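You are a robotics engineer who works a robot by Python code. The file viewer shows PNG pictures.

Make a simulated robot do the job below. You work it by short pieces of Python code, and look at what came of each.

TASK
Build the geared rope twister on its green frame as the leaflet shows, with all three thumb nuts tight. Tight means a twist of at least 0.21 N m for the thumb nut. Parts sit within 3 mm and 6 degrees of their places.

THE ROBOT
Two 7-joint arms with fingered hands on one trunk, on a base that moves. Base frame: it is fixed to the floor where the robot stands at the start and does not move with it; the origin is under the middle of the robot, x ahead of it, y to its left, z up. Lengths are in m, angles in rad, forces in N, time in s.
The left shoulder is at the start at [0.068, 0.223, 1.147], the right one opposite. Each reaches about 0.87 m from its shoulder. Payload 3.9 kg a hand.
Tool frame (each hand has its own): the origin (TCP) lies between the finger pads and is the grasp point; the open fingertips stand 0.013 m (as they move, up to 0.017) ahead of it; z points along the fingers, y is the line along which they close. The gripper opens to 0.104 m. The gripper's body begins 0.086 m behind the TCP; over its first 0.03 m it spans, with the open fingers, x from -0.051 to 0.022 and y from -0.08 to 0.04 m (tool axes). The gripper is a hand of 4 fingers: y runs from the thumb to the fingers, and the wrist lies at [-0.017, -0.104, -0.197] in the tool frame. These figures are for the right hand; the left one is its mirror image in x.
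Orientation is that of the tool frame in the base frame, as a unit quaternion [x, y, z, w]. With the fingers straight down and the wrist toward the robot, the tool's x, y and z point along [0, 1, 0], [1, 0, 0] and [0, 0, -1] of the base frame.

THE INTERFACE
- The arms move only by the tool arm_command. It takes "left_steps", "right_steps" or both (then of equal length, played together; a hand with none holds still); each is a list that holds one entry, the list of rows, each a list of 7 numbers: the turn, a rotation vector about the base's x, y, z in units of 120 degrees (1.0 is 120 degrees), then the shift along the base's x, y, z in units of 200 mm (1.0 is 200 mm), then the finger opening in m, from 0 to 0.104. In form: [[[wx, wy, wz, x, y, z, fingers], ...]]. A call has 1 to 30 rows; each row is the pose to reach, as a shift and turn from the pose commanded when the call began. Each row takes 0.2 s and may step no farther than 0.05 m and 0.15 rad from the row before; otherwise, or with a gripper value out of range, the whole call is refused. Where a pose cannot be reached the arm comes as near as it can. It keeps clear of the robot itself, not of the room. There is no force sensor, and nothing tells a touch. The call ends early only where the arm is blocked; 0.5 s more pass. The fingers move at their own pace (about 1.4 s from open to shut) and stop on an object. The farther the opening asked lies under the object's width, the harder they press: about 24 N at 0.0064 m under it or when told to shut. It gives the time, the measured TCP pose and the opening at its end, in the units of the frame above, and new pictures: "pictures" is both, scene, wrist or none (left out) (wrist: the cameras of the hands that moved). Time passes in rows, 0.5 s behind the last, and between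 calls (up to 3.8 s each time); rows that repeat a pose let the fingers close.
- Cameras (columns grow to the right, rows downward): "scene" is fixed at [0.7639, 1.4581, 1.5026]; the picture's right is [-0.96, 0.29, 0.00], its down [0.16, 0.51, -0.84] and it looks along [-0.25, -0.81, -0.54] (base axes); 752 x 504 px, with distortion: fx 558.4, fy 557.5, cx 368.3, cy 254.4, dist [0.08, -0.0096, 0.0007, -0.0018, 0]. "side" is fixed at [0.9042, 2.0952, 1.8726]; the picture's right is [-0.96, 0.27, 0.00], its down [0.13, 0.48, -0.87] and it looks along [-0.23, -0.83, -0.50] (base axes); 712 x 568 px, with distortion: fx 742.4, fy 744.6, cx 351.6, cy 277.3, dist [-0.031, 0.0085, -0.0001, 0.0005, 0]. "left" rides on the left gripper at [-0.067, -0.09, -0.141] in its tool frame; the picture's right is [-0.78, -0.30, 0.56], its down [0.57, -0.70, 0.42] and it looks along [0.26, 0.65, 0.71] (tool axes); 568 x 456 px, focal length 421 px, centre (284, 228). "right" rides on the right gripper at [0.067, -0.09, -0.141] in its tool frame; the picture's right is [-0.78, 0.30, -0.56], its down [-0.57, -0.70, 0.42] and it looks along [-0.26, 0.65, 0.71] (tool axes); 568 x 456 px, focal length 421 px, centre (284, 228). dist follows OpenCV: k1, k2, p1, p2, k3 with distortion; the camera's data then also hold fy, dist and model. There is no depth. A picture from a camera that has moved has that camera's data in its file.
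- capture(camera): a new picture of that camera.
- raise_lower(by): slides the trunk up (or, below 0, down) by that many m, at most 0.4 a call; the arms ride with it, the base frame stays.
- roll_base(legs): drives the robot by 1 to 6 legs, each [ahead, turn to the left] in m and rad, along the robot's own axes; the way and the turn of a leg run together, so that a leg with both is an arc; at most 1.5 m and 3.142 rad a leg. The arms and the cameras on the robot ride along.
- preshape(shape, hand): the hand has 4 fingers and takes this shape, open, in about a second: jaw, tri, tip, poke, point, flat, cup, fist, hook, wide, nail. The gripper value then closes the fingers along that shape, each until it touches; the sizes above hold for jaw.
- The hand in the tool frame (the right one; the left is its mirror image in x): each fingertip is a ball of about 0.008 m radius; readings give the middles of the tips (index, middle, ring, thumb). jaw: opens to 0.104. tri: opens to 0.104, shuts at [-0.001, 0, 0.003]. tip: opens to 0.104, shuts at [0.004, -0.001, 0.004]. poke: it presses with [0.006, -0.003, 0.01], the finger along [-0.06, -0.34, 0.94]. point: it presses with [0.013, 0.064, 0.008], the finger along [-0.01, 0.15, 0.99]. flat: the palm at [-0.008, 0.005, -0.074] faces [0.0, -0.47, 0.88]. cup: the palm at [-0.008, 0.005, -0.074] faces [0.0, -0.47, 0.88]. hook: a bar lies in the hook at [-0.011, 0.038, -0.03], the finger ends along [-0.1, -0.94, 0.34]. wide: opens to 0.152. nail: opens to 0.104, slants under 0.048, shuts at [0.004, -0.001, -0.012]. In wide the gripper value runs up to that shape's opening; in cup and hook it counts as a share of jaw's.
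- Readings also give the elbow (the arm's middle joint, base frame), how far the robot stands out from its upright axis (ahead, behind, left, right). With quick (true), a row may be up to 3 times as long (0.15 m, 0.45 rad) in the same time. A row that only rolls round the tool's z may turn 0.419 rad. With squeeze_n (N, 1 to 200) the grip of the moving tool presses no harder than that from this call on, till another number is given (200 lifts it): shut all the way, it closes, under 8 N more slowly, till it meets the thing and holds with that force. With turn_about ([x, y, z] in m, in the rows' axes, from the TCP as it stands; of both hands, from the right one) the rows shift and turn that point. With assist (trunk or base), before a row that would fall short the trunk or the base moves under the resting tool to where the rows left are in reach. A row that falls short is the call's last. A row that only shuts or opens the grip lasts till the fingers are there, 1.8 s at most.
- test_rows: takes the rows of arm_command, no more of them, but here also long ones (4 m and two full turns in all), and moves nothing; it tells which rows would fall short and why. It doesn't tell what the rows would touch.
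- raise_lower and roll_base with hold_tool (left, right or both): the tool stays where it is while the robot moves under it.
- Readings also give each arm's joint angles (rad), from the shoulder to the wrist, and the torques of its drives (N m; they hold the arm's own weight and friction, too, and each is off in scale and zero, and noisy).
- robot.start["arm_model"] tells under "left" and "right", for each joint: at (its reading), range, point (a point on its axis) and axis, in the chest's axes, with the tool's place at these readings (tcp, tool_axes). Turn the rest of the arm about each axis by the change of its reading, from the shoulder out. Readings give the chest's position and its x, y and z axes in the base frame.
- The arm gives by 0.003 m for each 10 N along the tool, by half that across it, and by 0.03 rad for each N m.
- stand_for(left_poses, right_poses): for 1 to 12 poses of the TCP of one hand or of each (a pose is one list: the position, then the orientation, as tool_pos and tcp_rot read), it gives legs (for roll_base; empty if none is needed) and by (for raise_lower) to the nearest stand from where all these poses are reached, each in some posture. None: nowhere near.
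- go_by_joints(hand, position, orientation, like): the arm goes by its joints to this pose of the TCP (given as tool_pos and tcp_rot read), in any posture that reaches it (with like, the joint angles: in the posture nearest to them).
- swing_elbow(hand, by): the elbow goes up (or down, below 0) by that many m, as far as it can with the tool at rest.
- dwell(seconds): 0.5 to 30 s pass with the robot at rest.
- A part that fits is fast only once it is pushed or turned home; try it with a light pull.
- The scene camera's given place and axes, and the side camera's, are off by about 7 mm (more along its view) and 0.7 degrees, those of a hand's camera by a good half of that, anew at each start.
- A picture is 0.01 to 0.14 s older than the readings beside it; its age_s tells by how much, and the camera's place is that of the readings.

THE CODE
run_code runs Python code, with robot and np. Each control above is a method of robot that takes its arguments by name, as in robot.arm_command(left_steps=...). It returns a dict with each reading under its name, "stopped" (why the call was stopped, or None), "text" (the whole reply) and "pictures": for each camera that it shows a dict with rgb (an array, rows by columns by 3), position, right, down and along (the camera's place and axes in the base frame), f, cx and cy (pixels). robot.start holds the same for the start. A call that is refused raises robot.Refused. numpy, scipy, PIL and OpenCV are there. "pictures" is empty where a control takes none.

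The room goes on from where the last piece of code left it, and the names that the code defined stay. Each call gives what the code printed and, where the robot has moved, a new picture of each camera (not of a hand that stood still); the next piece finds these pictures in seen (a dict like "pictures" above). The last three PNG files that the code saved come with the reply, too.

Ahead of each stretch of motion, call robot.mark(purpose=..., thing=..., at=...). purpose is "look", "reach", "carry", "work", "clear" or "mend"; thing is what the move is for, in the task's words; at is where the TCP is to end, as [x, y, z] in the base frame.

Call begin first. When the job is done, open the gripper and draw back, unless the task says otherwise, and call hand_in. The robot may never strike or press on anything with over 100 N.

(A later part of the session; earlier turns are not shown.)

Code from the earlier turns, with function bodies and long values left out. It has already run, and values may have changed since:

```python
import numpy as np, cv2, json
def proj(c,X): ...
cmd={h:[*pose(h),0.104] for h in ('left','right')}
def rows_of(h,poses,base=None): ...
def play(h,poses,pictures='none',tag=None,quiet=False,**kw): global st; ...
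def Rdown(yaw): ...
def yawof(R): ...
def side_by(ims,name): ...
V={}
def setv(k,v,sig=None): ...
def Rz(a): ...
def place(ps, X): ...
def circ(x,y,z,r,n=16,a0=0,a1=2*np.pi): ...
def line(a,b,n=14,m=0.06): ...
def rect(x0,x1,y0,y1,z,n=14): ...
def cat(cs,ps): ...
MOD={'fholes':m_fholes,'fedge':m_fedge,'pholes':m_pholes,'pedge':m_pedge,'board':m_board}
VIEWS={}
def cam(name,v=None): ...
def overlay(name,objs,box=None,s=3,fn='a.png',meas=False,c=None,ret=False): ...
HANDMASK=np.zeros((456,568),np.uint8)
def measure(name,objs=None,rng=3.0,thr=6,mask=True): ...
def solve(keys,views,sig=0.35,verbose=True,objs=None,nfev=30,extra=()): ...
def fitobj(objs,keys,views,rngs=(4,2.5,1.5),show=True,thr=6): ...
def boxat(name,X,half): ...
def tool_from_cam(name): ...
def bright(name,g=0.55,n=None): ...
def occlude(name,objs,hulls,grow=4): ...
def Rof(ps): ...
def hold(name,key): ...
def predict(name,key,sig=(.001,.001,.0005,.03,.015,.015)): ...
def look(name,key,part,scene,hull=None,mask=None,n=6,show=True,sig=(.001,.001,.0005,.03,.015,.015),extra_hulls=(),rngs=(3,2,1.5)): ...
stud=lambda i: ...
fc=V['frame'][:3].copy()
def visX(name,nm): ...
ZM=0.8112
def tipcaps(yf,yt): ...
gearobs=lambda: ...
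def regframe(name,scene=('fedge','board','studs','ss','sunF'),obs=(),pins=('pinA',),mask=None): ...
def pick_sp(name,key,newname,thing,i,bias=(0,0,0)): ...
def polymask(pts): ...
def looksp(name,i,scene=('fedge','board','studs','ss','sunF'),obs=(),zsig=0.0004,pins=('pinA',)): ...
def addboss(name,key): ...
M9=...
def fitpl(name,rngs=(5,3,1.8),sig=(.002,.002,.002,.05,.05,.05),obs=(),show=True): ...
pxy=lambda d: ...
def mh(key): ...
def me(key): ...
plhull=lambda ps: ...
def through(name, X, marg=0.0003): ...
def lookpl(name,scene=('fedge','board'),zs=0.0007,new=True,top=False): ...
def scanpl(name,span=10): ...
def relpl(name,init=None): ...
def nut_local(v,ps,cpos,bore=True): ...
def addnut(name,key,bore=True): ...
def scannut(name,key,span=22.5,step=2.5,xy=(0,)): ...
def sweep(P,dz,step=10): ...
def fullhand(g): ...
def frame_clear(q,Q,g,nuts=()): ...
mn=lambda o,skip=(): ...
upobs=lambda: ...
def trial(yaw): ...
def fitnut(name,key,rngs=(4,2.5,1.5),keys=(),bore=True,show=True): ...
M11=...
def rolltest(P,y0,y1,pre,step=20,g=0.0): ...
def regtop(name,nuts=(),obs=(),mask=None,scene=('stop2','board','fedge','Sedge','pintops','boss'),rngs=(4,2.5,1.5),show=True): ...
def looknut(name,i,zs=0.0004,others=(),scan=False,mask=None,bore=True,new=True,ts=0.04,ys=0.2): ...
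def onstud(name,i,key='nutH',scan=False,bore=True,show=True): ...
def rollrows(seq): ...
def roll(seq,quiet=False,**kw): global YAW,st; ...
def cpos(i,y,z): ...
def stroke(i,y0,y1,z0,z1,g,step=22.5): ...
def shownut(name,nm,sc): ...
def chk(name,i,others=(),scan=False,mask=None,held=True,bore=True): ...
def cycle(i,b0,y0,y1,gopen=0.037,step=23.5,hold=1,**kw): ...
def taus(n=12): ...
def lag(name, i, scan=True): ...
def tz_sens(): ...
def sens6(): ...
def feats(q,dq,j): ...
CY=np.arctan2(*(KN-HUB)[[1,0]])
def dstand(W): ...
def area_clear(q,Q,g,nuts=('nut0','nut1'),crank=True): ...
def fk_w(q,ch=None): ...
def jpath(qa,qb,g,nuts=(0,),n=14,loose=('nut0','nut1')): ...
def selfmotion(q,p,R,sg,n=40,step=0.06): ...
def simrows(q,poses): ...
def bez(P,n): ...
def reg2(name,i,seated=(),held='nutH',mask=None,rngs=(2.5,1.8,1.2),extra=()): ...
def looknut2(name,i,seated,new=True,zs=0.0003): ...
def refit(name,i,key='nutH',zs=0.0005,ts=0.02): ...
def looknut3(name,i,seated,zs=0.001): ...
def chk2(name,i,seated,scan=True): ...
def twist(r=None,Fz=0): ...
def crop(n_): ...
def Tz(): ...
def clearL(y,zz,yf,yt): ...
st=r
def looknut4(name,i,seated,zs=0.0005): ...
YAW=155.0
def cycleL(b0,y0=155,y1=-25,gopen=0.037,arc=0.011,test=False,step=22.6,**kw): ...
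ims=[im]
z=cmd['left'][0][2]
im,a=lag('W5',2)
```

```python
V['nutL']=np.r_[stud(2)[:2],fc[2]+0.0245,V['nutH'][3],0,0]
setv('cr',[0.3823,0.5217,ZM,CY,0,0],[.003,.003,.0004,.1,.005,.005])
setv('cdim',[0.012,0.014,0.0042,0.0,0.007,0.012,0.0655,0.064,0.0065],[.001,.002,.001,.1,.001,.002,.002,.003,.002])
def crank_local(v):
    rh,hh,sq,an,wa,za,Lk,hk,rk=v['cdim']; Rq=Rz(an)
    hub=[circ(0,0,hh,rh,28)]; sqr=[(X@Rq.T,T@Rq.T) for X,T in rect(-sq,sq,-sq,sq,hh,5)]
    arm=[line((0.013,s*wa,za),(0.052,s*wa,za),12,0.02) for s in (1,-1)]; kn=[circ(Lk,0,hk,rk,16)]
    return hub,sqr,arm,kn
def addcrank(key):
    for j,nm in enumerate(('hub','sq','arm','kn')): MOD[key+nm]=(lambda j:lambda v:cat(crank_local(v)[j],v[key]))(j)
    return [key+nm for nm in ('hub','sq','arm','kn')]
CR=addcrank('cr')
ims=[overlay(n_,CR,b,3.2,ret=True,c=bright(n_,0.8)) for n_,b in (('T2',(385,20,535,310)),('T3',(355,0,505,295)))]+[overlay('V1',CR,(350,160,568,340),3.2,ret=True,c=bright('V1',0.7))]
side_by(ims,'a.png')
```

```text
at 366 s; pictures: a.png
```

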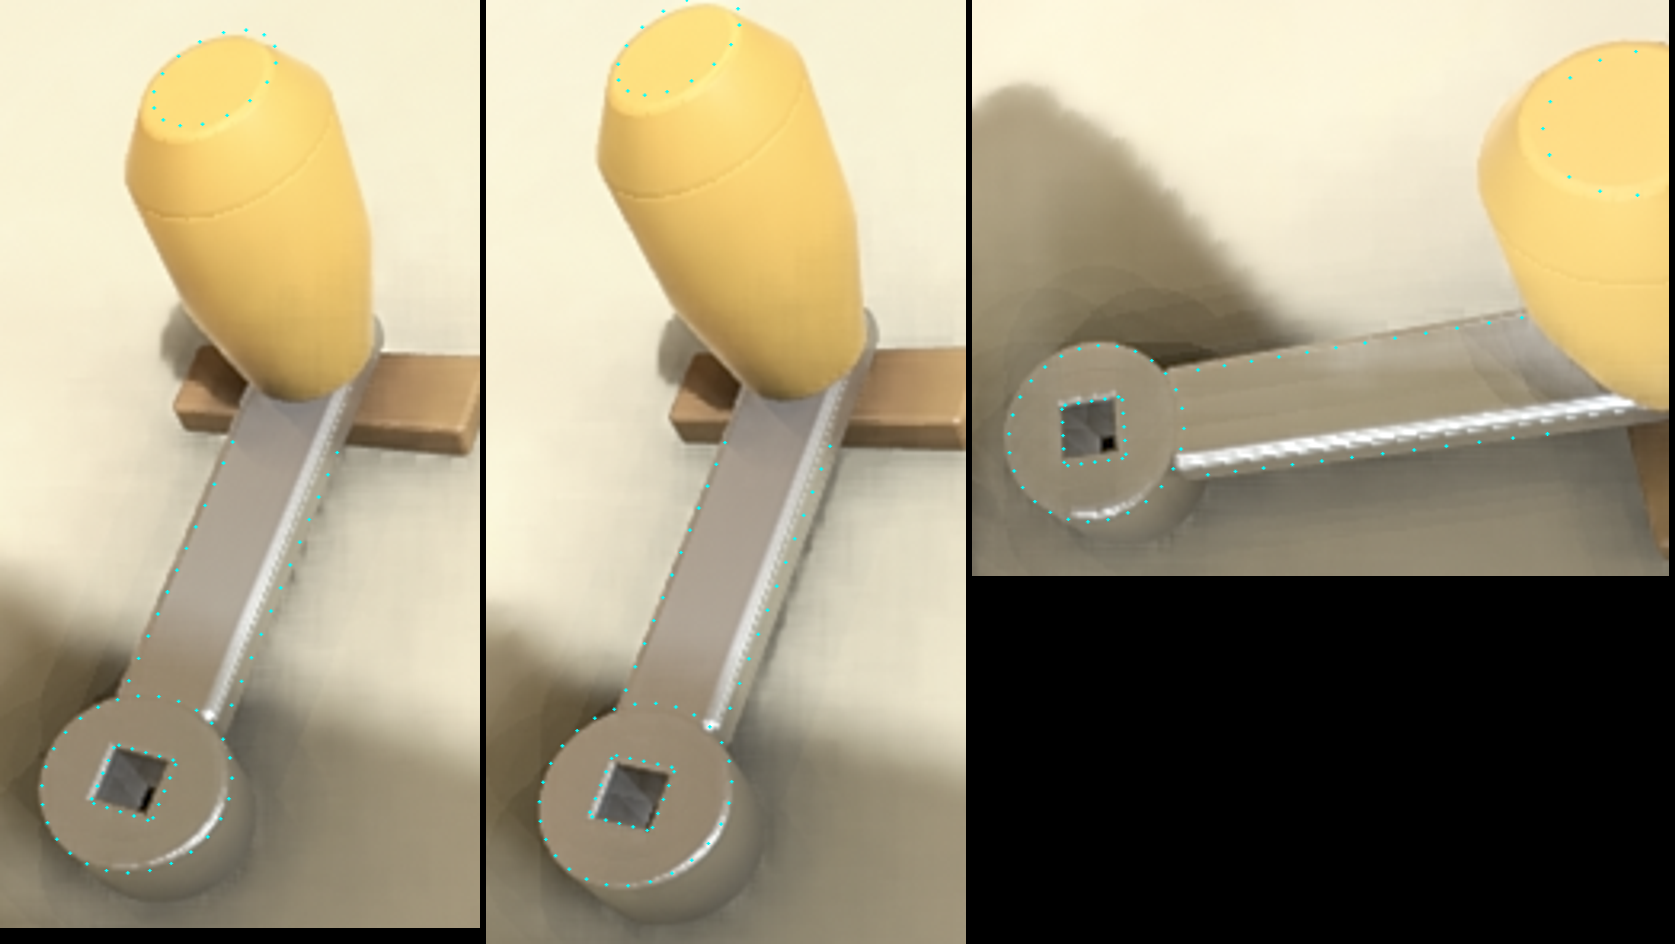

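```python
setv('cdim',[0.012,0.014,0.004,0.0,0.0068,0.0135,0.065,0.0635,0.007],[.0005,.001,.0005,.001,.001,.001,.001,.002,.001])
vs=['T2','T3','T4','V1','V2','V3','V5','L0']
for n_ in vs:
    w=VIEWS[n_]; w.setdefault('use',{}); c_=Rof(V['cr']).T@(np.array(cam(n_)['position'])-V['cr'][:3])
    a=(np.arange(28)+.5)*2*np.pi/28; w['use']['crhub']=(np.abs((a+np.pi)%(2*np.pi)-np.pi)>0.75)&((np.cos(a)*c_[0]+np.sin(a)*c_[1])<0.3*np.hypot(c_[0],c_[1]))
    w['use']['crarm']=np.repeat([c_[1]<0,c_[1]>0],12)
    kh=[place(V['cr'],np.vstack([circ(0.065,0,z_,r_,24)[0] for z_,r_ in ((0.014,0.008),(0.035,0.011),(0.056,0.011),(0.064,0.008))]))]
    u0=w['use']['crarm'].copy(); occlude(n_,['crarm'],kh,2); w['use']['crarm']&=u0
    if n_=='L0': w['mask']=HANDMASK
for rg in (4,2.5,1.5,1.5):
    for n_ in vs: measure(n_,CR,rng=rg,thr=3)
    solve(['cr','cdim']+['d_'+n_ for n_ in vs if n_ not in ('V3','V5','L0')],vs,objs=CR,verbose=rg==1.5,nfev=8)
ims=[overlay(n_,CR,b,3.2,ret=True,c=bright(n_,0.8)) for n_,b in (('T2',(385,20,535,310)),('T3',(355,0,505,295)))]+[overlay('V1',CR,(350,160,568,340),3.2,ret=True,c=bright('V1',0.7))]
side_by(ims,'a.png')
print(V['sunF'])
def sq_model(ps,h=0.004,z0=0.044,z1=0.0525,ht=0.003,zt=0.056):
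    cs=rect(-ht,ht,-ht,ht,zt,5)+rect(-h,h,-h,h,z1,5)+[line((sx*h,sy*h,z0),(sx*h,sy*h,z1),5) for sx in (1,-1) for sy in (1,-1)]
    return cat(cs,ps)[0]
ps=np.r_[fc[:2]+[0.0003,-0.0004],fc[2],np.radians(21.6)]
ims=[overlay(n_,[sq_model(ps)] if k%2 else [],boxat(n_,fc+[0,0,0.048],32),7,ret=True,c=bright(n_,0.7)) for n_ in ('W1','U3') for k in range(2)]
side_by(ims,'b.png')
```

```text
T2/crhub:11,0.18 T2/crsq:20,0.28 T2/crarm:12,0.06 T2/crkn:15,0.37 T3/crhub:11,0.19 T3/crsq:20,0.25 T3/crarm:12,0.07 T3/crkn:13,0.51 T4/crhub:11,0.15 T4/crsq:20,0.19 T4/crarm:12,0.32 T4/crkn:16,0.42 V1/crhub:16,0.13 V1/crsq:20,0.26 V1/crarm:12,0.15 V1/crkn:9,0.28 V2/crhub:16,0.18 V2/crsq:20,0.21 V2/crarm:12,0.20 V2/crkn:9,0.71 V3/crhub:16,0.21 V3/crsq:20,0.53 V3/crarm:8,1.18 V3/crkn:16,0.25 V5/crhub:16,0.73 V5/crsq:20,0.60 V5/crarm:8,0.14 V5/crkn:16,0.99 L0/crhub:14,0.52 L0/crsq:20,0.42 L0/crarm:11,0.18 L0/crkn:16,0.96
   cr [  382.54   521.57   811.2  -1210.68    -0.28    -0.54] +- [0.11 0.12 0.35 2.43 3.96 2.62]
   cdim [12.02 14.55  3.69 -0.02  7.18 12.8  64.69 64.03  7.25] +- [0.04 0.36 0.03 1.   0.26 0.55 0.22 0.42 0.04]
   d_T2 [-0.26 -0.24 -0.8  -0.19 -0.4  -0.19] +- [0.3  0.33 0.32 1.67 1.6  1.4 ]
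   d_T3 [-0.2  -0.73 -0.02 -1.34  0.41 -0.99] +- [0.29 0.32 0.32 1.72 1.64 1.39]
   d_T4 [ 1.33 -0.16 -0.53 -0.65 -1.75 -0.6 ] +- [0.31 0.34 0.34 1.67 1.6  1.43]
   d_V1 [ 0.3  -0.06 -0.01  0.69 -1.17  0.73] +- [0.32 0.26 0.37 1.37 1.6  1.64]
   d_V2 [-0.63 -0.83  0.61 -0.57  0.5   1.94] +- [0.33 0.27 0.41 1.37 1.62 1.68]
T2/crhub:11,0.19 T2/crsq:20,0.27 T2/crarm:12,0.06 T2/crkn:15,0.39 T3/crhub:11,0.18 T3/crsq:20,0.26 T3/crarm:12,0.08 T3/crkn:13,0.53 T4/crhub:11,0.15 T4/crsq:20,0.17 T4/crarm:12,0.31 T4/crkn:16,0.42 V1/crhub:16,0.13 V1/crsq:20,0.26 V1/crarm:12,0.15 V1/crkn:9,0.31 V2/crhub:16,0.17 V2/crsq:20,0.21 V2/crarm:12,0.20 V2/crkn:9,0.69 V3/crhub:16,0.20 V3/crsq:20,0.52 V3/crarm:8,1.18 V3/crkn:16,0.26 V5/crhub:16,0.73 V5/crsq:20,0.60 V5/crarm:8,0.14 V5/crkn:16,0.95 L0/crhub:14,0.51 L0/crsq:20,0.42 L0/crarm:11,0.17 L0/crkn:16,0.93
   cr [  382.54   521.58   811.2  -1210.62    -0.33    -0.46] +- [0.11 0.12 0.35 2.43 3.96 2.62]
   cdim [12.02 14.54  3.69 -0.02  7.16 12.81 64.69 64.01  7.25] +- [0.04 0.36 0.03 1.   0.26 0.55 0.22 0.42 0.04]
   d_T2 [-0.26 -0.22 -0.79 -0.15 -0.41 -0.17] +- [0.3  0.33 0.32 1.67 1.6  1.4 ]
   d_T3 [-0.2  -0.72  0.   -1.3   0.41 -0.93] +- [0.29 0.32 0.32 1.72 1.64 1.38]
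   d_T4 [ 1.33 -0.15 -0.51 -0.63 -1.75 -0.58] +- [0.31 0.34 0.34 1.67 1.6  1.43]
   d_V1 [ 0.29 -0.06 -0.    0.69 -1.17  0.72] +- [0.32 0.26 0.37 1.37 1.6  1.64]
   d_V2 [-0.64 -0.83  0.62 -0.53  0.49  1.96] +- [0.33 0.27 0.41 1.37 1.62 1.68]
[ 0.5785  0.2665  0.8865  0.3772  0.0017 -0.0056]
at 366 s; pictures: a.png, b.png
```

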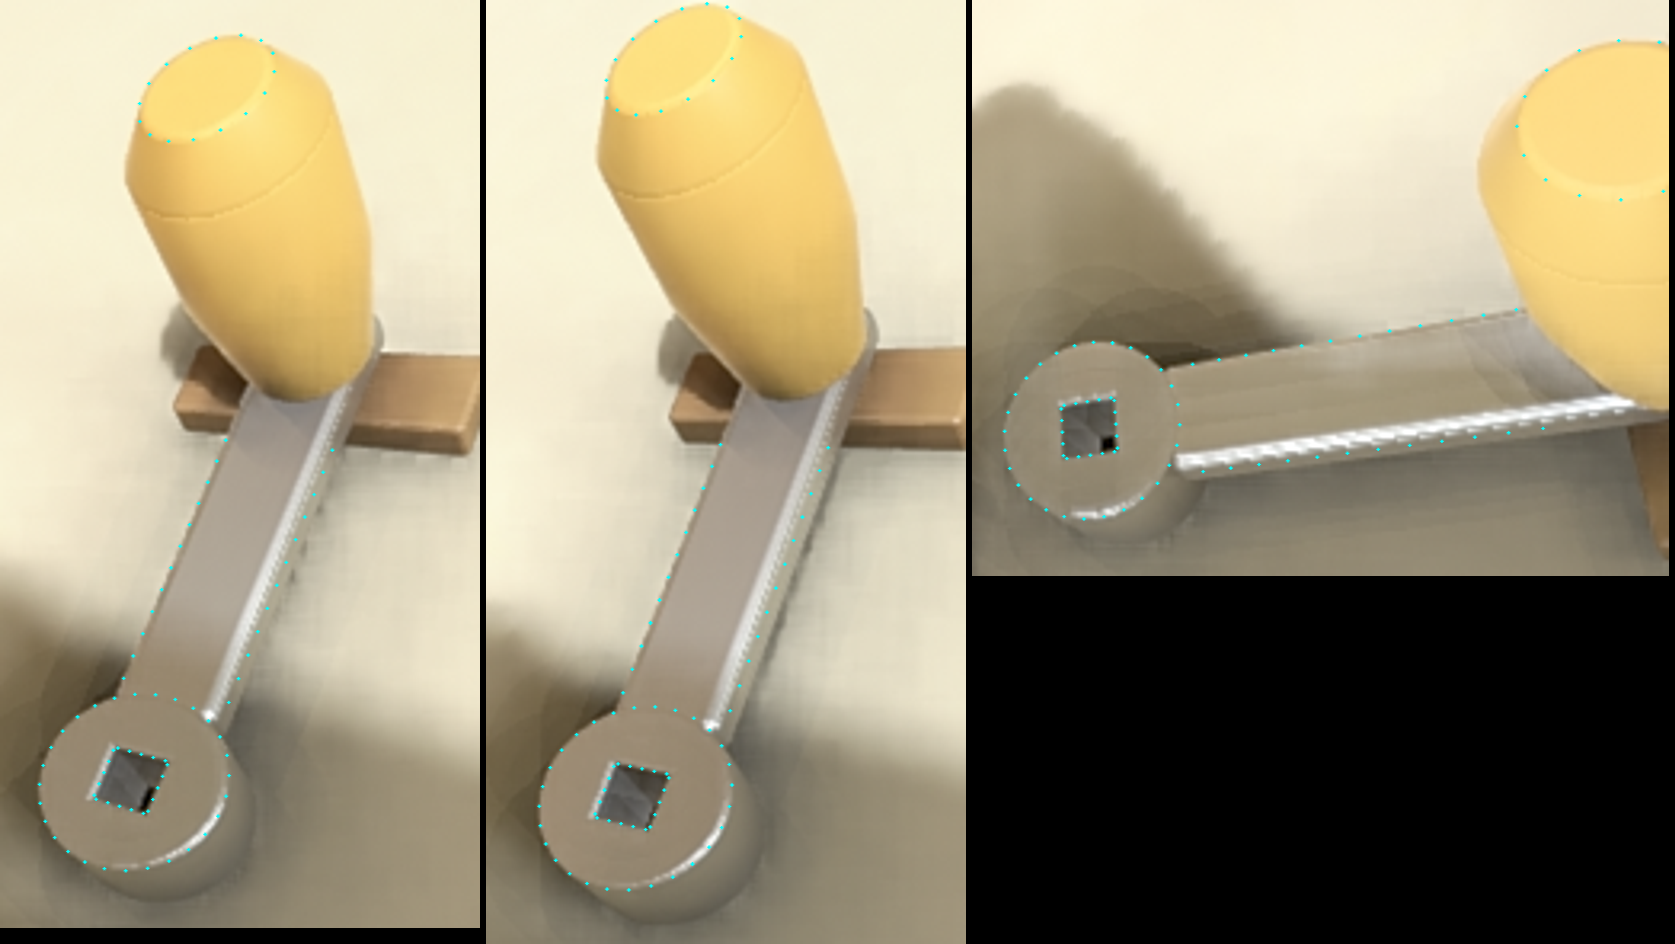

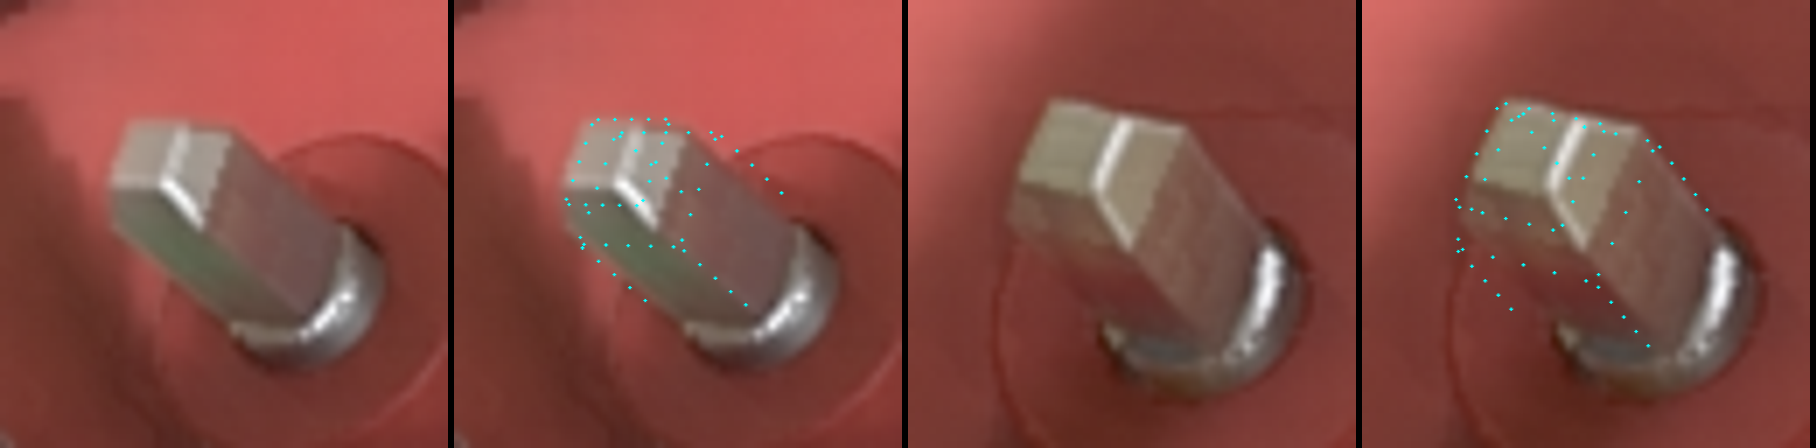

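```python
setv('sq',[fc[0]+0.0002,fc[1]-0.0002,fc[2],np.radians(21.6),0,0],[.001,.001,1e-5,.1,.005,.005]); setv('sqd',[0.0034,0.053,0.0024,0.056,0.040],[.0005,.002,.0005,.002,.002])
def sq_local(v,cpos):
    h,z1,ht,zt,z0=v['sqd']; c=Rof(V['sq']).T@(cpos-V['sq'][:3]); cor=[(1,1),(-1,1),(-1,-1),(1,-1)]; nr=[(0,1),(-1,0),(0,-1),(1,0)]; cs=[];vis=[]
    fs=[(np.array(n)@c[:2]-0.0034)>0.01 for n in nr]; ft=[(np.r_[n,1/3]@(c-np.r_[np.array(n)*0.003,0.055]))>0.01 for n in nr]
    for k in range(4):
        a,b=np.array(cor[k]),np.array(cor[(k+1)%4])
        cs.append(line((*(a*ht),zt),(*(b*ht),zt),4,0.2)); vis+=[not ft[k]]*4
        cs.append(line((*(a*h),z1),(*(b*h),z1),4,0.2)); vis+=[ft[k]]*4
        cs.append(line((*(a*h),z0+0.002),(*(a*h),z1),8,0.08)); vis+=[fs[k] or fs[k-1]]*8
        cs.append(line((*(a*h),z1),(*(a*ht),zt),2,0.3)); vis+=[ft[k]!=ft[k-1]]*2
    return cs,np.array(vis)
def addsq(name):
    nm='Q_'+name; cpos=np.array(cam(name)['position']); MOD[nm]=lambda v:cat(sq_local(v,cpos)[0],v['sq']); VIEWS[name].setdefault('use',{})[nm]=sq_local(V,cpos)[1]; return nm
vs=['W1','V9','V8','U3','U2','T9']
for rg in (3,2,1.5,1.2):
    ob=[]
    for n_ in vs: nm=addsq(n_); measure(n_,[nm],rng=rg,thr=2); ob.append(nm)
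    solve(['sq','sqd'],vs,objs=ob,verbose=rg<1.3,nfev=8)
print(np.degrees(V['sq'][3]),(V['sq'][:2]-fc[:2])*1000)
side_by([overlay(n_,[visX(n_,'Q_'+n_)],boxat(n_,fc+[0,0,0.048],28),7,ret=True,c=bright(n_,0.7)) for n_ in ('W1','V9','U3','T9')],'b.png')
```

```text
W1/Q_W1:41,0.40 V9/Q_V9:38,0.20 V8/Q_V8:40,0.28 U3/Q_U3:43,0.15 U2/Q_U2:44,0.18 T9/Q_T9:44,0.20
   sq [578.07 266.83 872.58 360.39  -0.96   1.57] +- [0.18 0.2  0.01 7.66 3.89 3.57]
   sqd [ 3.49 54.83  2.28 57.77 39.99] +- [0.02 0.09 0.14 0.25 2.  ]
20.6486970014975 [-0.2176 -0.0965]
at 366 s; pictures: b.png
```

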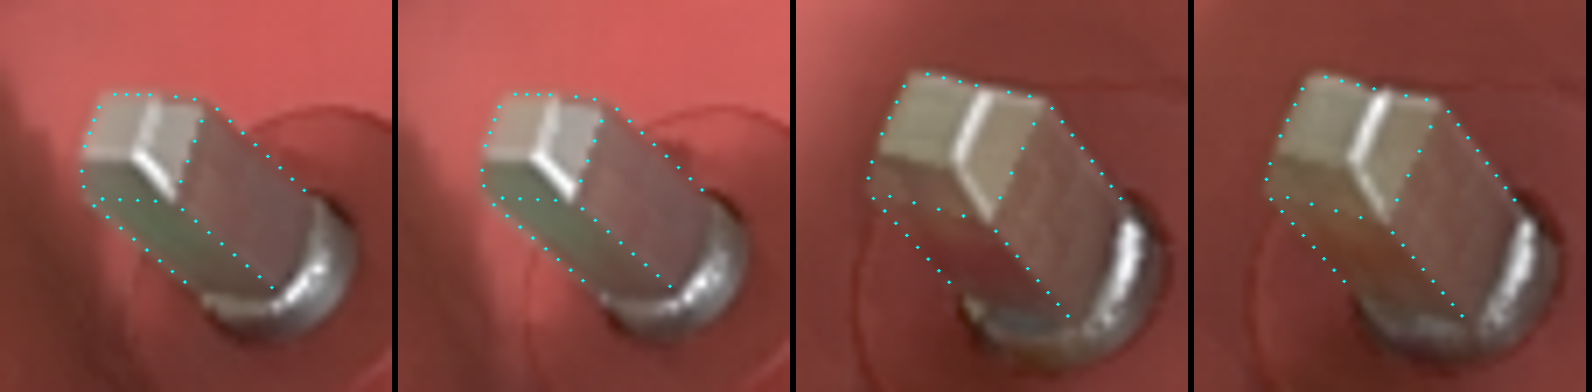

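```python
HUB=np.r_[V['cr'][:2],ZM]; KN=place(V['cr'],[[0.0647,0,0]])[0]
p0_=cmd['left'][0].copy(); R0_=cmd['left'][1]; y0_=YAW
Rg=Rdown(np.degrees(V['cr'][3])+90); tcr=np.array([0.0008,-0.0005,0.0138]); pg=HUB-Rg@tcr; ph=pg+[0,0,0.017]; print(pg,yawof(Rg))
pre=[(p0_,R0_,0.032),(p0_+[0,0,0.012],R0_,0.036)]
n=14; P=bez([p0_+[0,0,0.012],p0_+[-0.01,0.01,0.085],ph+[0.05,0.0,0.15],ph+[0,0.005,0.09],ph],n)
poses=pre+[(P[k],Rdown(y0_+(yawof(Rg)-y0_)*np.clip((k-0.5)/9,0,1)),0.042) for k in range(n)]
q=np.array(st['left_joint angles'])
for (p,R,g),(q,e) in zip(poses,simrows(q,poses)): print(p.round(3),round(yawof(R)),mn(frame_clear(p,R,g,(0,1,2)),('plate',)),mn(area_clear(p,R,g,())),q.round(2),fk_w(q)[2][3].round(2))
print(area_clear(pg,Rg,0.042,()))
print(robot.test_rows(left_steps=rows_of('left',poses))['text'])
```

```text
[0.3833 0.521  0.825 ] 20.636619573593975
[0.561 0.317 0.911] 0 (1.4, 's2') (172.6, 'knob') [ 0.05  0.68 -0.33  1.79  0.37 -1.    0.49] [0.11 0.4  1.11]
[0.561 0.317 0.923] 0 (5.4, 's2') (175.1, 'knob') [ 0.05  0.69 -0.31  1.82  0.39 -1.03  0.49] [0.11 0.4  1.11]
[0.557 0.323 0.938] 0 (16.4, 's2') (172.6, 'knob') [ 0.04  0.72 -0.29  1.86  0.41 -1.06  0.48] [0.11 0.41 1.12]
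[0.548 0.336 0.952] 1 (27.2, 's2') (163.7, 'knob') [ 0.    0.75 -0.24  1.91  0.44 -1.08  0.49] [0.1  0.41 1.12]
[0.535 0.355 0.962] 3 (39.3, 's2') (149.6, 'knob') [-0.05  0.77 -0.19  1.96  0.45 -1.1   0.51] [0.09 0.42 1.13]
[0.52  0.377 0.969] 6 (56.3, 's2') (132.5, 'knob') [-0.11  0.8  -0.13  2.    0.47 -1.1   0.51] [0.07 0.43 1.13]
[0.502 0.401 0.972] 8 (78.7, 's2') (114.3, 'knob') [-0.18  0.81 -0.06  2.03  0.49 -1.09  0.52] [0.05 0.43 1.14]
[0.483 0.426 0.972] 10 (104.5, 's2') (96.7, 'knob') [-0.26  0.83  0.01  2.04  0.51 -1.07  0.51] [0.03 0.43 1.14]
[0.464 0.451 0.968] 13 (131.5, 's2') (81.7, 'knob') [-0.34  0.83  0.07  2.05  0.52 -1.04  0.5 ] [0.01 0.44 1.15]
[0.444 0.474 0.959] 15 (157.3, 's2') (70.4, 'knob') [-0.41  0.82  0.12  2.04  0.53 -1.    0.49] [-0.01  0.43  1.15]
[0.424 0.494 0.945] 17 (181.4, 's2') (58.6, 'knob') [-0.47  0.79  0.15  2.02  0.53 -0.95  0.48] [-0.03  0.43  1.15]
[0.407 0.51  0.926] 19 (198.5, 'frame') (50.0, 'knob') [-0.51  0.76  0.16  1.99  0.5  -0.9   0.47] [-0.04  0.42  1.15]
[0.394 0.518 0.903] 21 (207.2, 'frame') (46.4, 'knob') [-0.52  0.73  0.15  1.94  0.48 -0.85  0.46] [-0.05  0.41  1.15]
[0.387 0.522 0.88 ] 21 (210.5, 'frame') (42.7, 'knob') [-0.52  0.71  0.13  1.89  0.46 -0.79  0.45] [-0.05  0.41  1.14]
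[0.384 0.522 0.859] 21 (204.0, 'frame') (25.8, 'hub') [-0.51  0.68  0.1   1.83  0.44 -0.74  0.43] [-0.04  0.4   1.14]
[0.383 0.521 0.842] 21 (195.4, 'frame') (13.6, 'hub') [-0.49  0.66  0.08  1.78  0.42 -0.71  0.43] [-0.04  0.4   1.13]
{'stand': 73.6, 'hub': 9.0, 'knob': 41.3, 'arm': 13.9, 'peg0': 96.5, 'peg1': 87.0, 'peg2': 99.0}
every row is in reach
left fingertips at the last pose, as now bent (base frame): [[0.4, 0.52, 0.838], [0.392, 0.537, 0.838], [0.369, 0.548, 0.907], [0.367, 0.512, 0.839]]
at 366 s; pictures: scene, side
```

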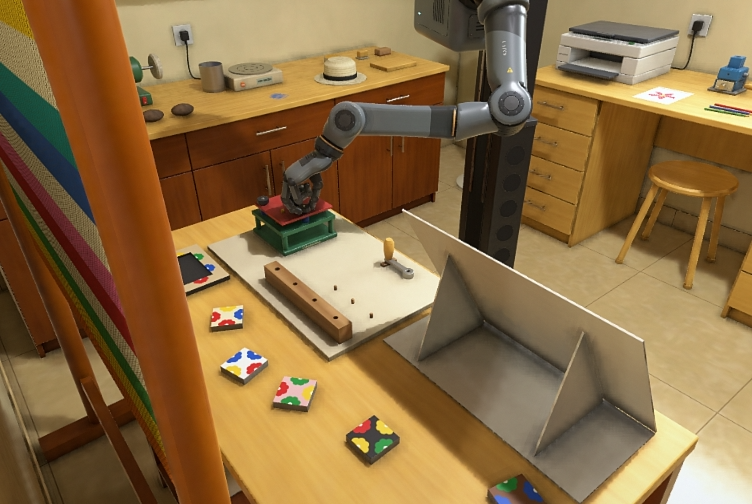

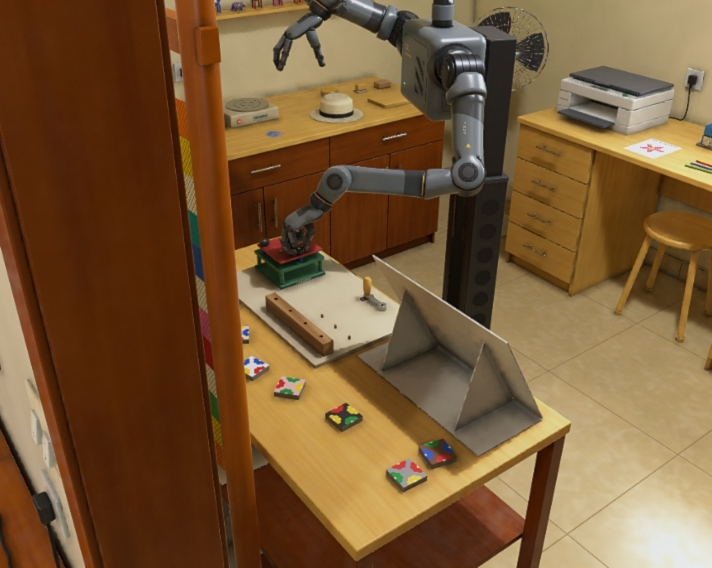

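```python
robot.mark(purpose='clear',thing='third thumb nut',at=[float(x) for x in poses[1][0]])
play('left',poses[:2],squeeze_n=24)
robot.mark(purpose='reach',thing='crank',at=[float(x) for x in pg])
play('left',poses[2:])
def cruse(n_,key):
    w=VIEWS[n_]; w.setdefault('use',{}); c_=Rof(V[key]).T@(np.array(cam(n_)['position'])-V[key][:3])
    a=(np.arange(28)+.5)*2*np.pi/28; w['use'][key+'hub']=(np.abs((a+np.pi)%(2*np.pi)-np.pi)>0.75)&((np.cos(a)*c_[0]+np.sin(a)*c_[1])<0.3*np.hypot(c_[0],c_[1]))
    kh=[place(V[key],np.vstack([circ(0.065,0,z_,r_,24)[0] for z_,r_ in ((0.014,0.008),(0.035,0.011),(0.056,0.011),(0.064,0.008))]))]
    occlude(n_,[key+'arm'],kh,2); w['use'][key+'arm']&=np.repeat([c_[1]<0,c_[1]>0],12)
def fitcrank(n_,key,rngs=(4,2.5,1.5,1.2)):
    ob=addcrank(key); cruse(n_,key); fitobj(ob,[key],[n_],rngs,True,thr=2.5); hold(n_,key)
    p,R=tool_from_cam(n_); print('yaw',np.degrees(V[key][3]),'to hand',(np.degrees(V[key][3])-yawof(R)+90+180)%360-180,'tilt (crank axes)',np.degrees(Rz(V[key][3]).T@np.r_[V[key][4:],0])[:2]); return ob
look('X1',None,None,[],None,M9); setv('crH',V['cr'],[.003,.003,.0005,.05,.004,.004]); ob=fitcrank('X1','crH')
side_by([overlay('X1',ob,(240,130,568,420),3.5,ret=True,c=bright('X1',0.7))],'a.png')
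```

```text
t=367.6 left pos [0.5599 0.3185 0.9232] err [-0.9902  1.435  -0.0696] rot err [ 0.     -0.0028 -0.    ] gap 0.0364 stopped None
   q [ 0.045  0.695 -0.311  1.82   0.386 -1.023  0.487] tau [10.49  5.98  7.42  6.49 -0.93  0.62 -0.04] chest [-0.0003, -0.0005, 1.3384]
t=370.9 left pos [0.3822 0.5225 0.8419] err [-1.0852  1.4915 -0.1   ] rot err [-0.0034 -0.0049  0.0024] gap 0.0419 stopped None
   q [-0.494  0.644  0.098  1.787  0.429 -0.712  0.4  ] tau [ 2.58  7.39  7.12  5.68 -0.84  0.78 -0.02] chest [-0.0001, -0.0003, 1.3384]
X1 tool [383.4591 522.5361 843.1328] err [0.1739 1.5275 1.1328] rot [-0.0033 -0.0035  0.0009]
X1/crHhub:15,0.21 X1/crHsq:20,0.16 X1/crHarm:12,0.18 X1/crHkn:16,0.34
   crH [  383.56   521.17   811.34 -1204.55     2.71    -3.2 ] +- [0.13 0.2  0.3  3.39 2.42 2.87]
in hand [-1.1746 -0.4529 31.8   ]
yaw -69.01577070252495 to hand 0.29719951412468504 tilt (crank axes) [0.2268 0.0791]
at 371 s; pictures: scene, left, side, a.png
```

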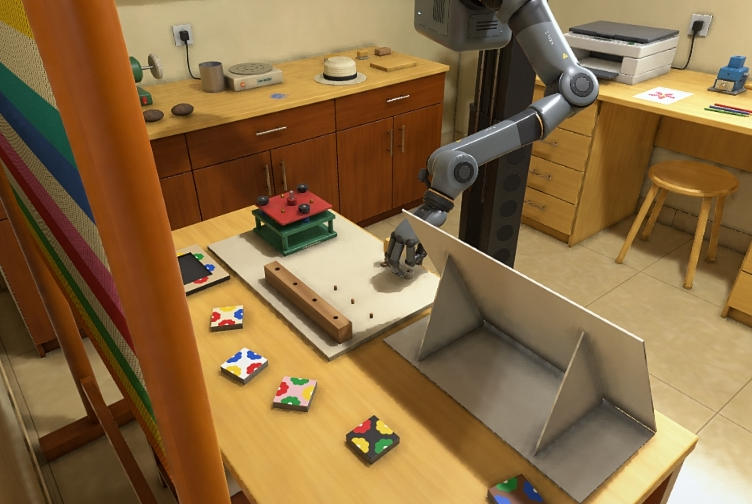

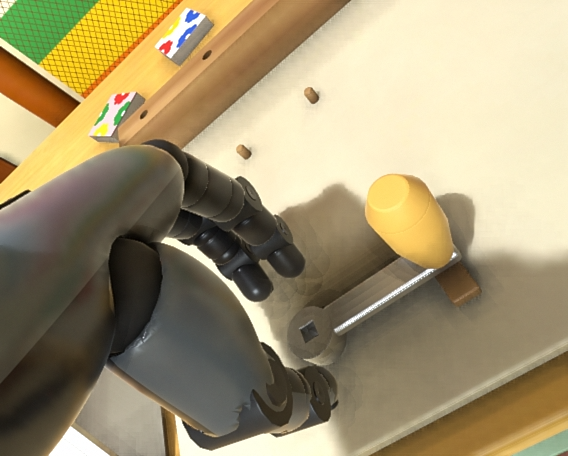

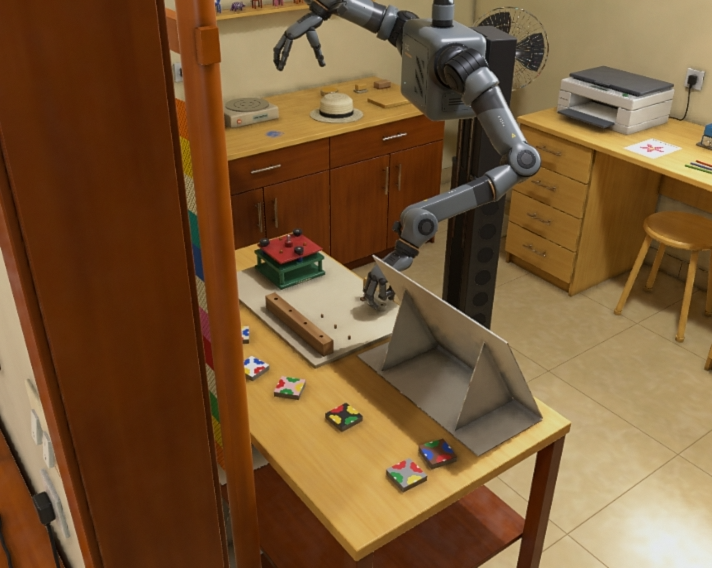

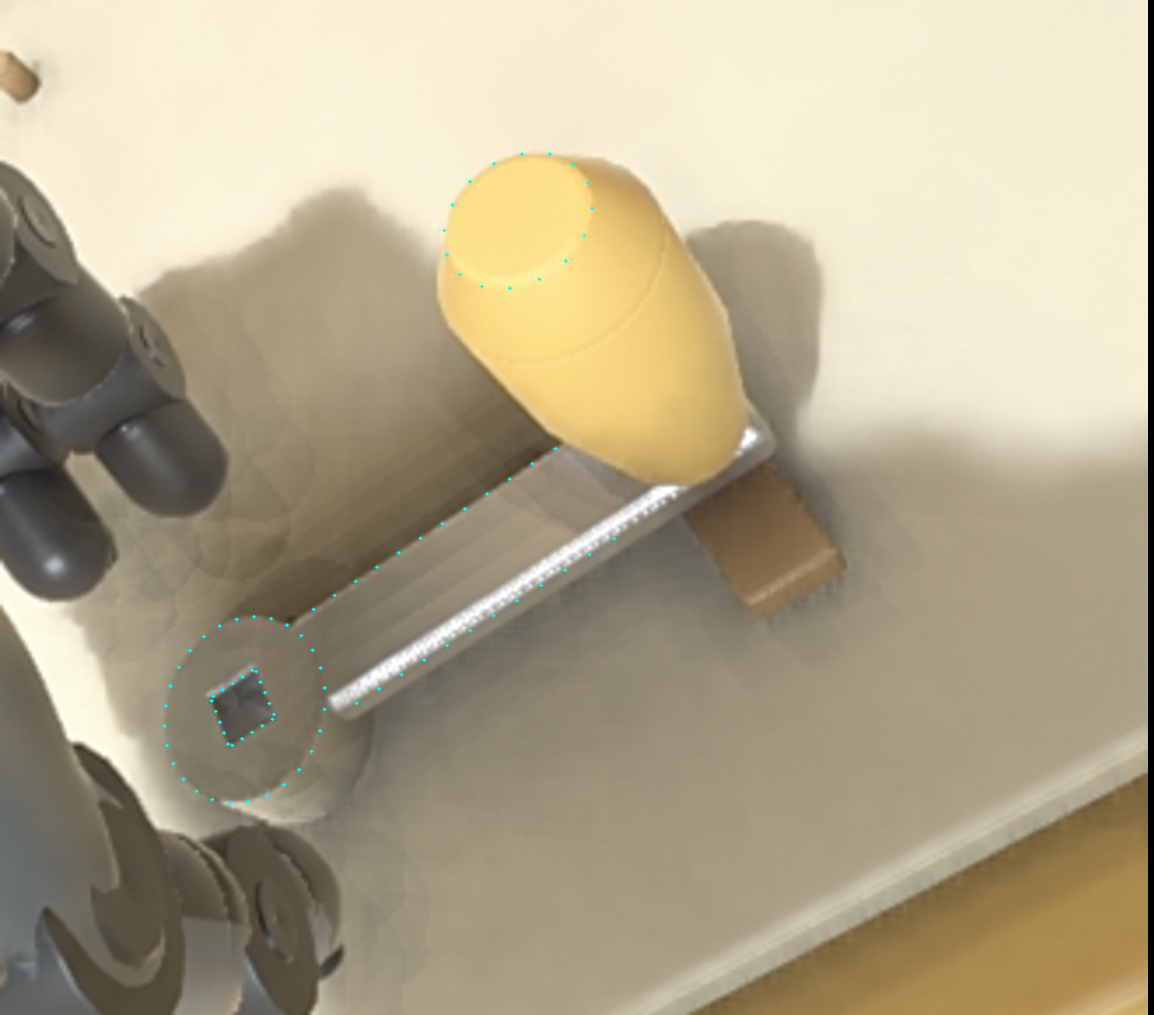

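```python
R=cmd['left'][1]; p=cmd['left'][0]+R@np.array([-0.0015,0.0,0.0]); p[2]=0.8246
play('left',[(p+[0,0,0.008],R,0.042),(p,R,0.042),(p,R,0.0),(p,R,0.0),(p,R,0.0)],squeeze_n=24); print(st['left_fingertips'],twist())
look('X2',None,None,[],None,M11); setv('crH',V['crH'],[.003,.003,.001,.1,.03,.03]); ob=fitcrank('X2','crH')
side_by([overlay('X2',ob,(240,130,568,420),3.5,ret=True,c=bright('X2',0.7))],'a.png')
```

```text
t=373.8 left pos [0.3837 0.5215 0.8257] err [-0.1139  1.8952  1.1   ] rot err [-0.0006 -0.0044  0.0024] gap 0.015 stopped None
   q [-0.471  0.621  0.075  1.735  0.407 -0.677  0.393] tau [ 2.01  6.7   6.51  5.43 -0.75  0.48  0.03] chest [-0.0003, -0.0006, 1.3384]
[[-0.0081, 0.0138, 0.0027], [0.0105, 0.0133, 0.0042], [0.0309, -0.0071, -0.0598], [0.0002, -0.0178, 0.0035]] ('res', array([ 0.18, -0.26,  0.02]), 'Fx,Fy,Tz', array([-1.36, -1.09,  0.03]))
X2 tool [383.0337 521.7752 825.0729] err [-0.7802  2.1704  0.4729] rot [-0.0016 -0.0046  0.0007]
X2/crHhub:7,0.88 X2/crHsq:20,0.41 X2/crHarm:11,0.24 X2/crHkn:8,0.37
   crH [  382.38   522.39   811.18 -1165.15    24.83     7.49] +- [0.2  0.4  0.52 5.44 4.17 5.35]
in hand [ 0.8499 -0.4412 13.8899]
yaw -66.75830218569779 to hand 2.5631241277883987 tilt (crank axes) [0.1671 1.4764]
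at 374 s; pictures: scene, left, side, a.png
```

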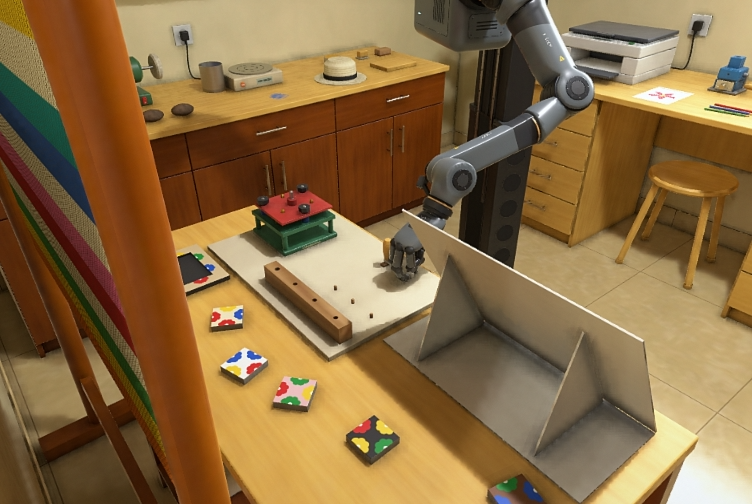

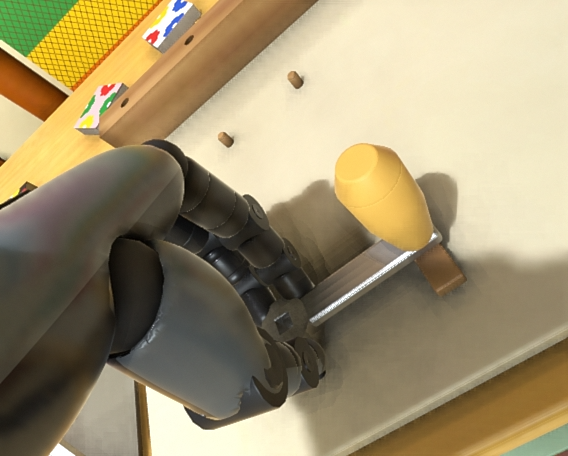

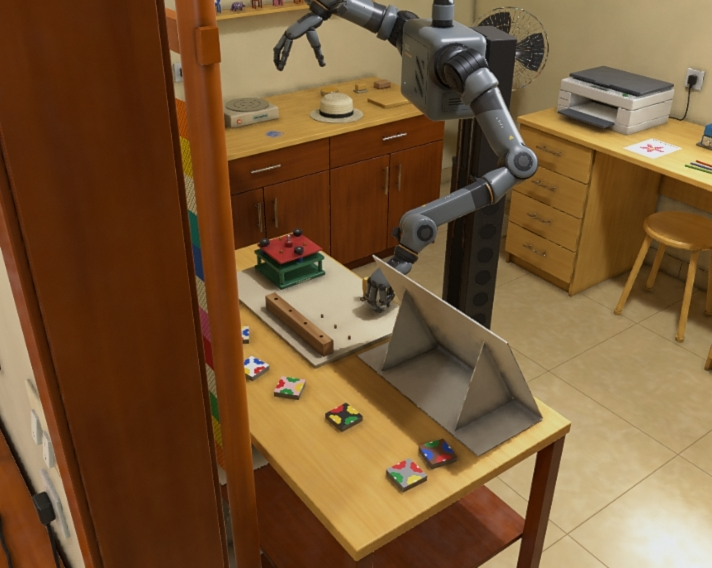

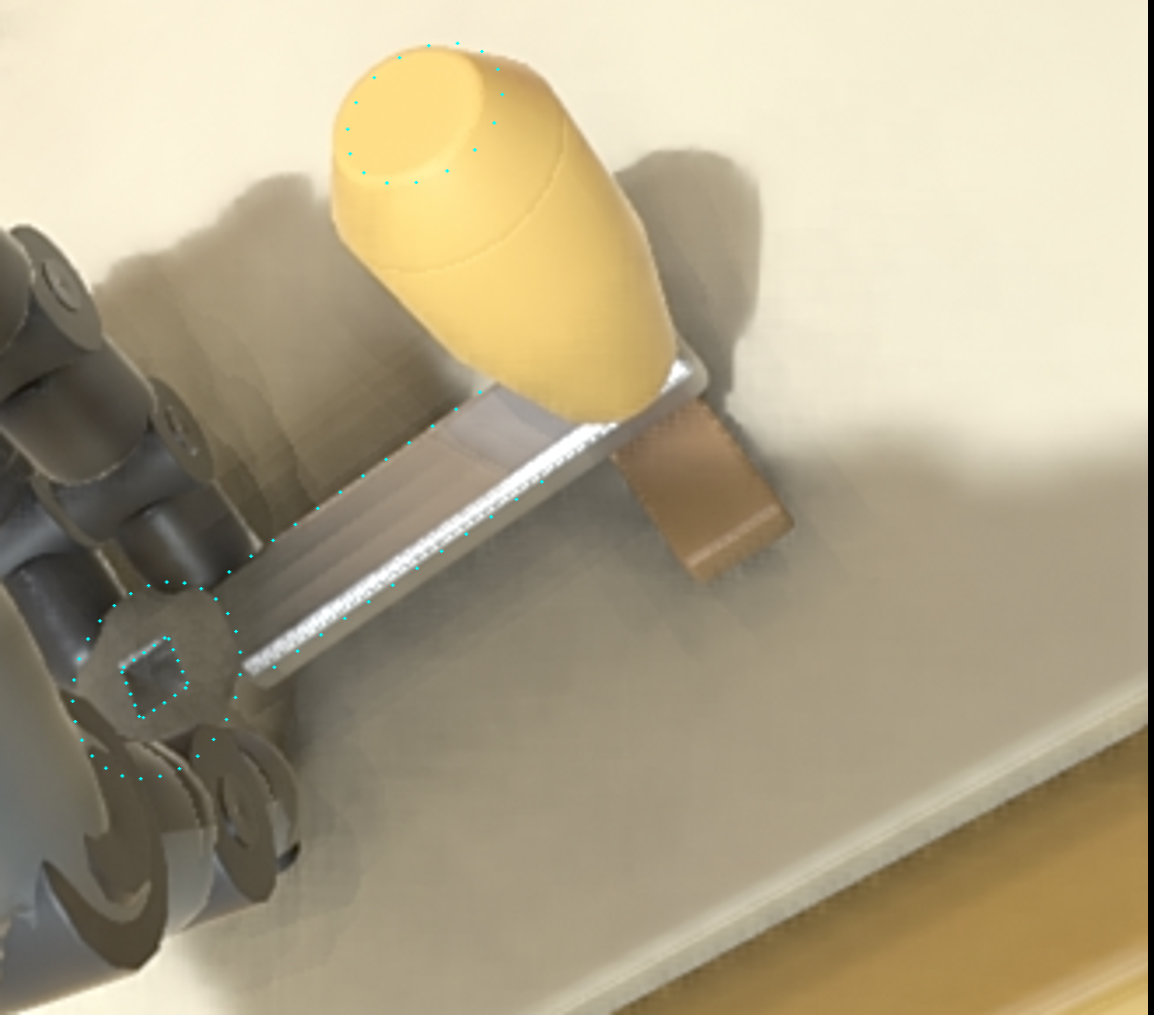

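```python
robot.mark(purpose='carry',thing='crank',at=[float(x) for x in fc+[0,0,0.054]])
play('left',[(p+[0,0,0.005],R,0.0),(p+[0,0,0.013],R,0.0),(p+[0,0,0.022],R,0.0)]); print(st['left_fingertips'])
look('X3',None,None,[],None,M11)
# the knob's outline as a body of revolution, sized from the views where the crank lay still
setv('kp',[0.0070,0.0140,0.0105,0.038,0.0100,0.0560,0.0072,0.064],[.001,.001,.001,.004,.001,.002,.0005,.001])
def knobpts(v,key):
    kp=v['kp'].reshape(4,2); return place(v[key],np.vstack([circ(v['cdim'][6],0,z_,r_,48)[0] for r_,z_ in kp]))
def knobcontour(n_):
    img=VIEWS[n_]['img']; s=(img[...,0]-img[...,2])/(img[...,0]+1); c=cam(n_); u=proj(c,knobpts(V,'cr' if n_ in ('T2','T3','T4','X1') else 'crH'))
    roi=np.zeros(img.shape[:2],np.uint8); cv2.fillConvexPoly(roi,cv2.convexHull(u.astype(np.int32)),1); roi=cv2.dilate(roi,np.ones((25,25),np.uint8))
    S=cv2.resize(s*roi,None,fx=4,fy=4,interpolation=cv2.INTER_LINEAR); Rr=cv2.resize(img[...,0],None,fx=4,fy=4); m=((S>0.40)&(Rr>150)).astype(np.uint8)
    cn=max(cv2.findContours(m,cv2.RETR_EXTERNAL,cv2.CHAIN_APPROX_NONE)[0],key=cv2.contourArea)[:,0].astype(float); return ((cn+.5)/4-.5)[::12]
def knobres(v,n_,key,cn,sg=0.6):
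    u=proj(cam(n_,v),knobpts(v,key)); from scipy.spatial import ConvexHull
    E=ConvexHull(u).equations; e=(cn@E[:,:2].T+E[:,2]).max(1)/sg; return np.sign(e)*np.sqrt(2*np.log1p(e*e/2))*0.35
CN={n_:knobcontour(n_) for n_ in ('T2','T4')}
solve(['kp'],[],extra=[(lambda n_:lambda v:knobres(v,n_,'cr',CN[n_]))(n_) for n_ in CN])
def fitcrank(n_,key='crH',rngs=(3,2,1.5,1.2)):
    ob=addcrank(key); cn=knobcontour(n_); ex=[lambda v:knobres(v,n_,key,cn)]
    solve([key],[],extra=[lambda v:knobres(v,n_,key,cn,3.0)*5],verbose=False)
    for rg in rngs:
        cruse(n_,key); measure(n_,ob[:3],rng=rg,thr=2.5); solve([key],[n_],objs=ob[:3],extra=ex,verbose=rg==rngs[-1],nfev=8)
    hold(n_,key); p,R=tool_from_cam(n_)
    print('yaw',np.degrees(V[key][3]).round(2),'to hand',((np.degrees(V[key][3])-yawof(R)+90+180)%360-180).round(2),'tilt (roll, knob down)',np.degrees(Rz(V[key][3]).T@np.r_[V[key][4:],0])[:2].round(2)); return ob
ims=[]
for n_ in ('X2','X3'):
    predict(n_,'crH',(.0015,.0015,.0007,.1,.06,.06)); ob=fitcrank(n_); ims.append(overlay(n_,ob+[knobpts(V,'crH')[::3]],(250,130,470,360),3.5,ret=True,c=bright(n_,0.7)))
side_by(ims,'a.png')
```

```text
t=374.8 left pos [0.3836 0.5208 0.8457] err [-0.2139  1.1952 -0.9   ] rot err [-0.0006 -0.0044  0.0024] gap 0.0136 stopped None
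   q [-0.496  0.642  0.099  1.803  0.422 -0.726  0.408] tau [ 2.89  7.77  7.26  5.61 -0.83  0.69  0.01] chest [-0.0002, -0.0005, 1.3384]
[[-0.0078, 0.0136, 0.0043], [0.0104, 0.0141, 0.0041], [0.0301, -0.0039, -0.0637], [-0.0001, -0.0173, 0.0019]]
X3 tool [383.3466 520.1104 847.2151] err [-0.4673  0.5057  0.6151] rot [-0.0016 -0.0038  0.0014]

   kp [ 7.43 14.34 11.14 34.81 11.24 56.01  7.07 64.02] +- [0.29 0.64 0.18 1.46 0.14 0.51 0.32 0.38]
X2/crHhub:7,0.27 X2/crHsq:19,0.37 X2/crHarm:11,0.33
   crH [  382.44   521.92   811.18 -1185.62    -7.64     2.49] +- [0.14 0.2  0.27 3.8  3.43 6.23]
in hand [ 0.3924 -0.5548 13.892 ]
yaw -67.93 to hand 1.39 tilt (roll, knob down) [-0.3  -0.35]
X3/crHhub:7,0.51 X3/crHsq:19,0.29 X3/crHarm:9,0.59
   crH [  382.71   520.38   833.33 -1178.84    15.      30.27] +- [0.15 0.21 0.27 4.26 3.59 7.43]
in hand [ 0.5149 -0.5385 13.8849]
yaw -67.54 to hand 1.74 tilt (roll, knob down) [-1.27  1.46]
at 375 s; pictures: scene, left, side, a.png
```

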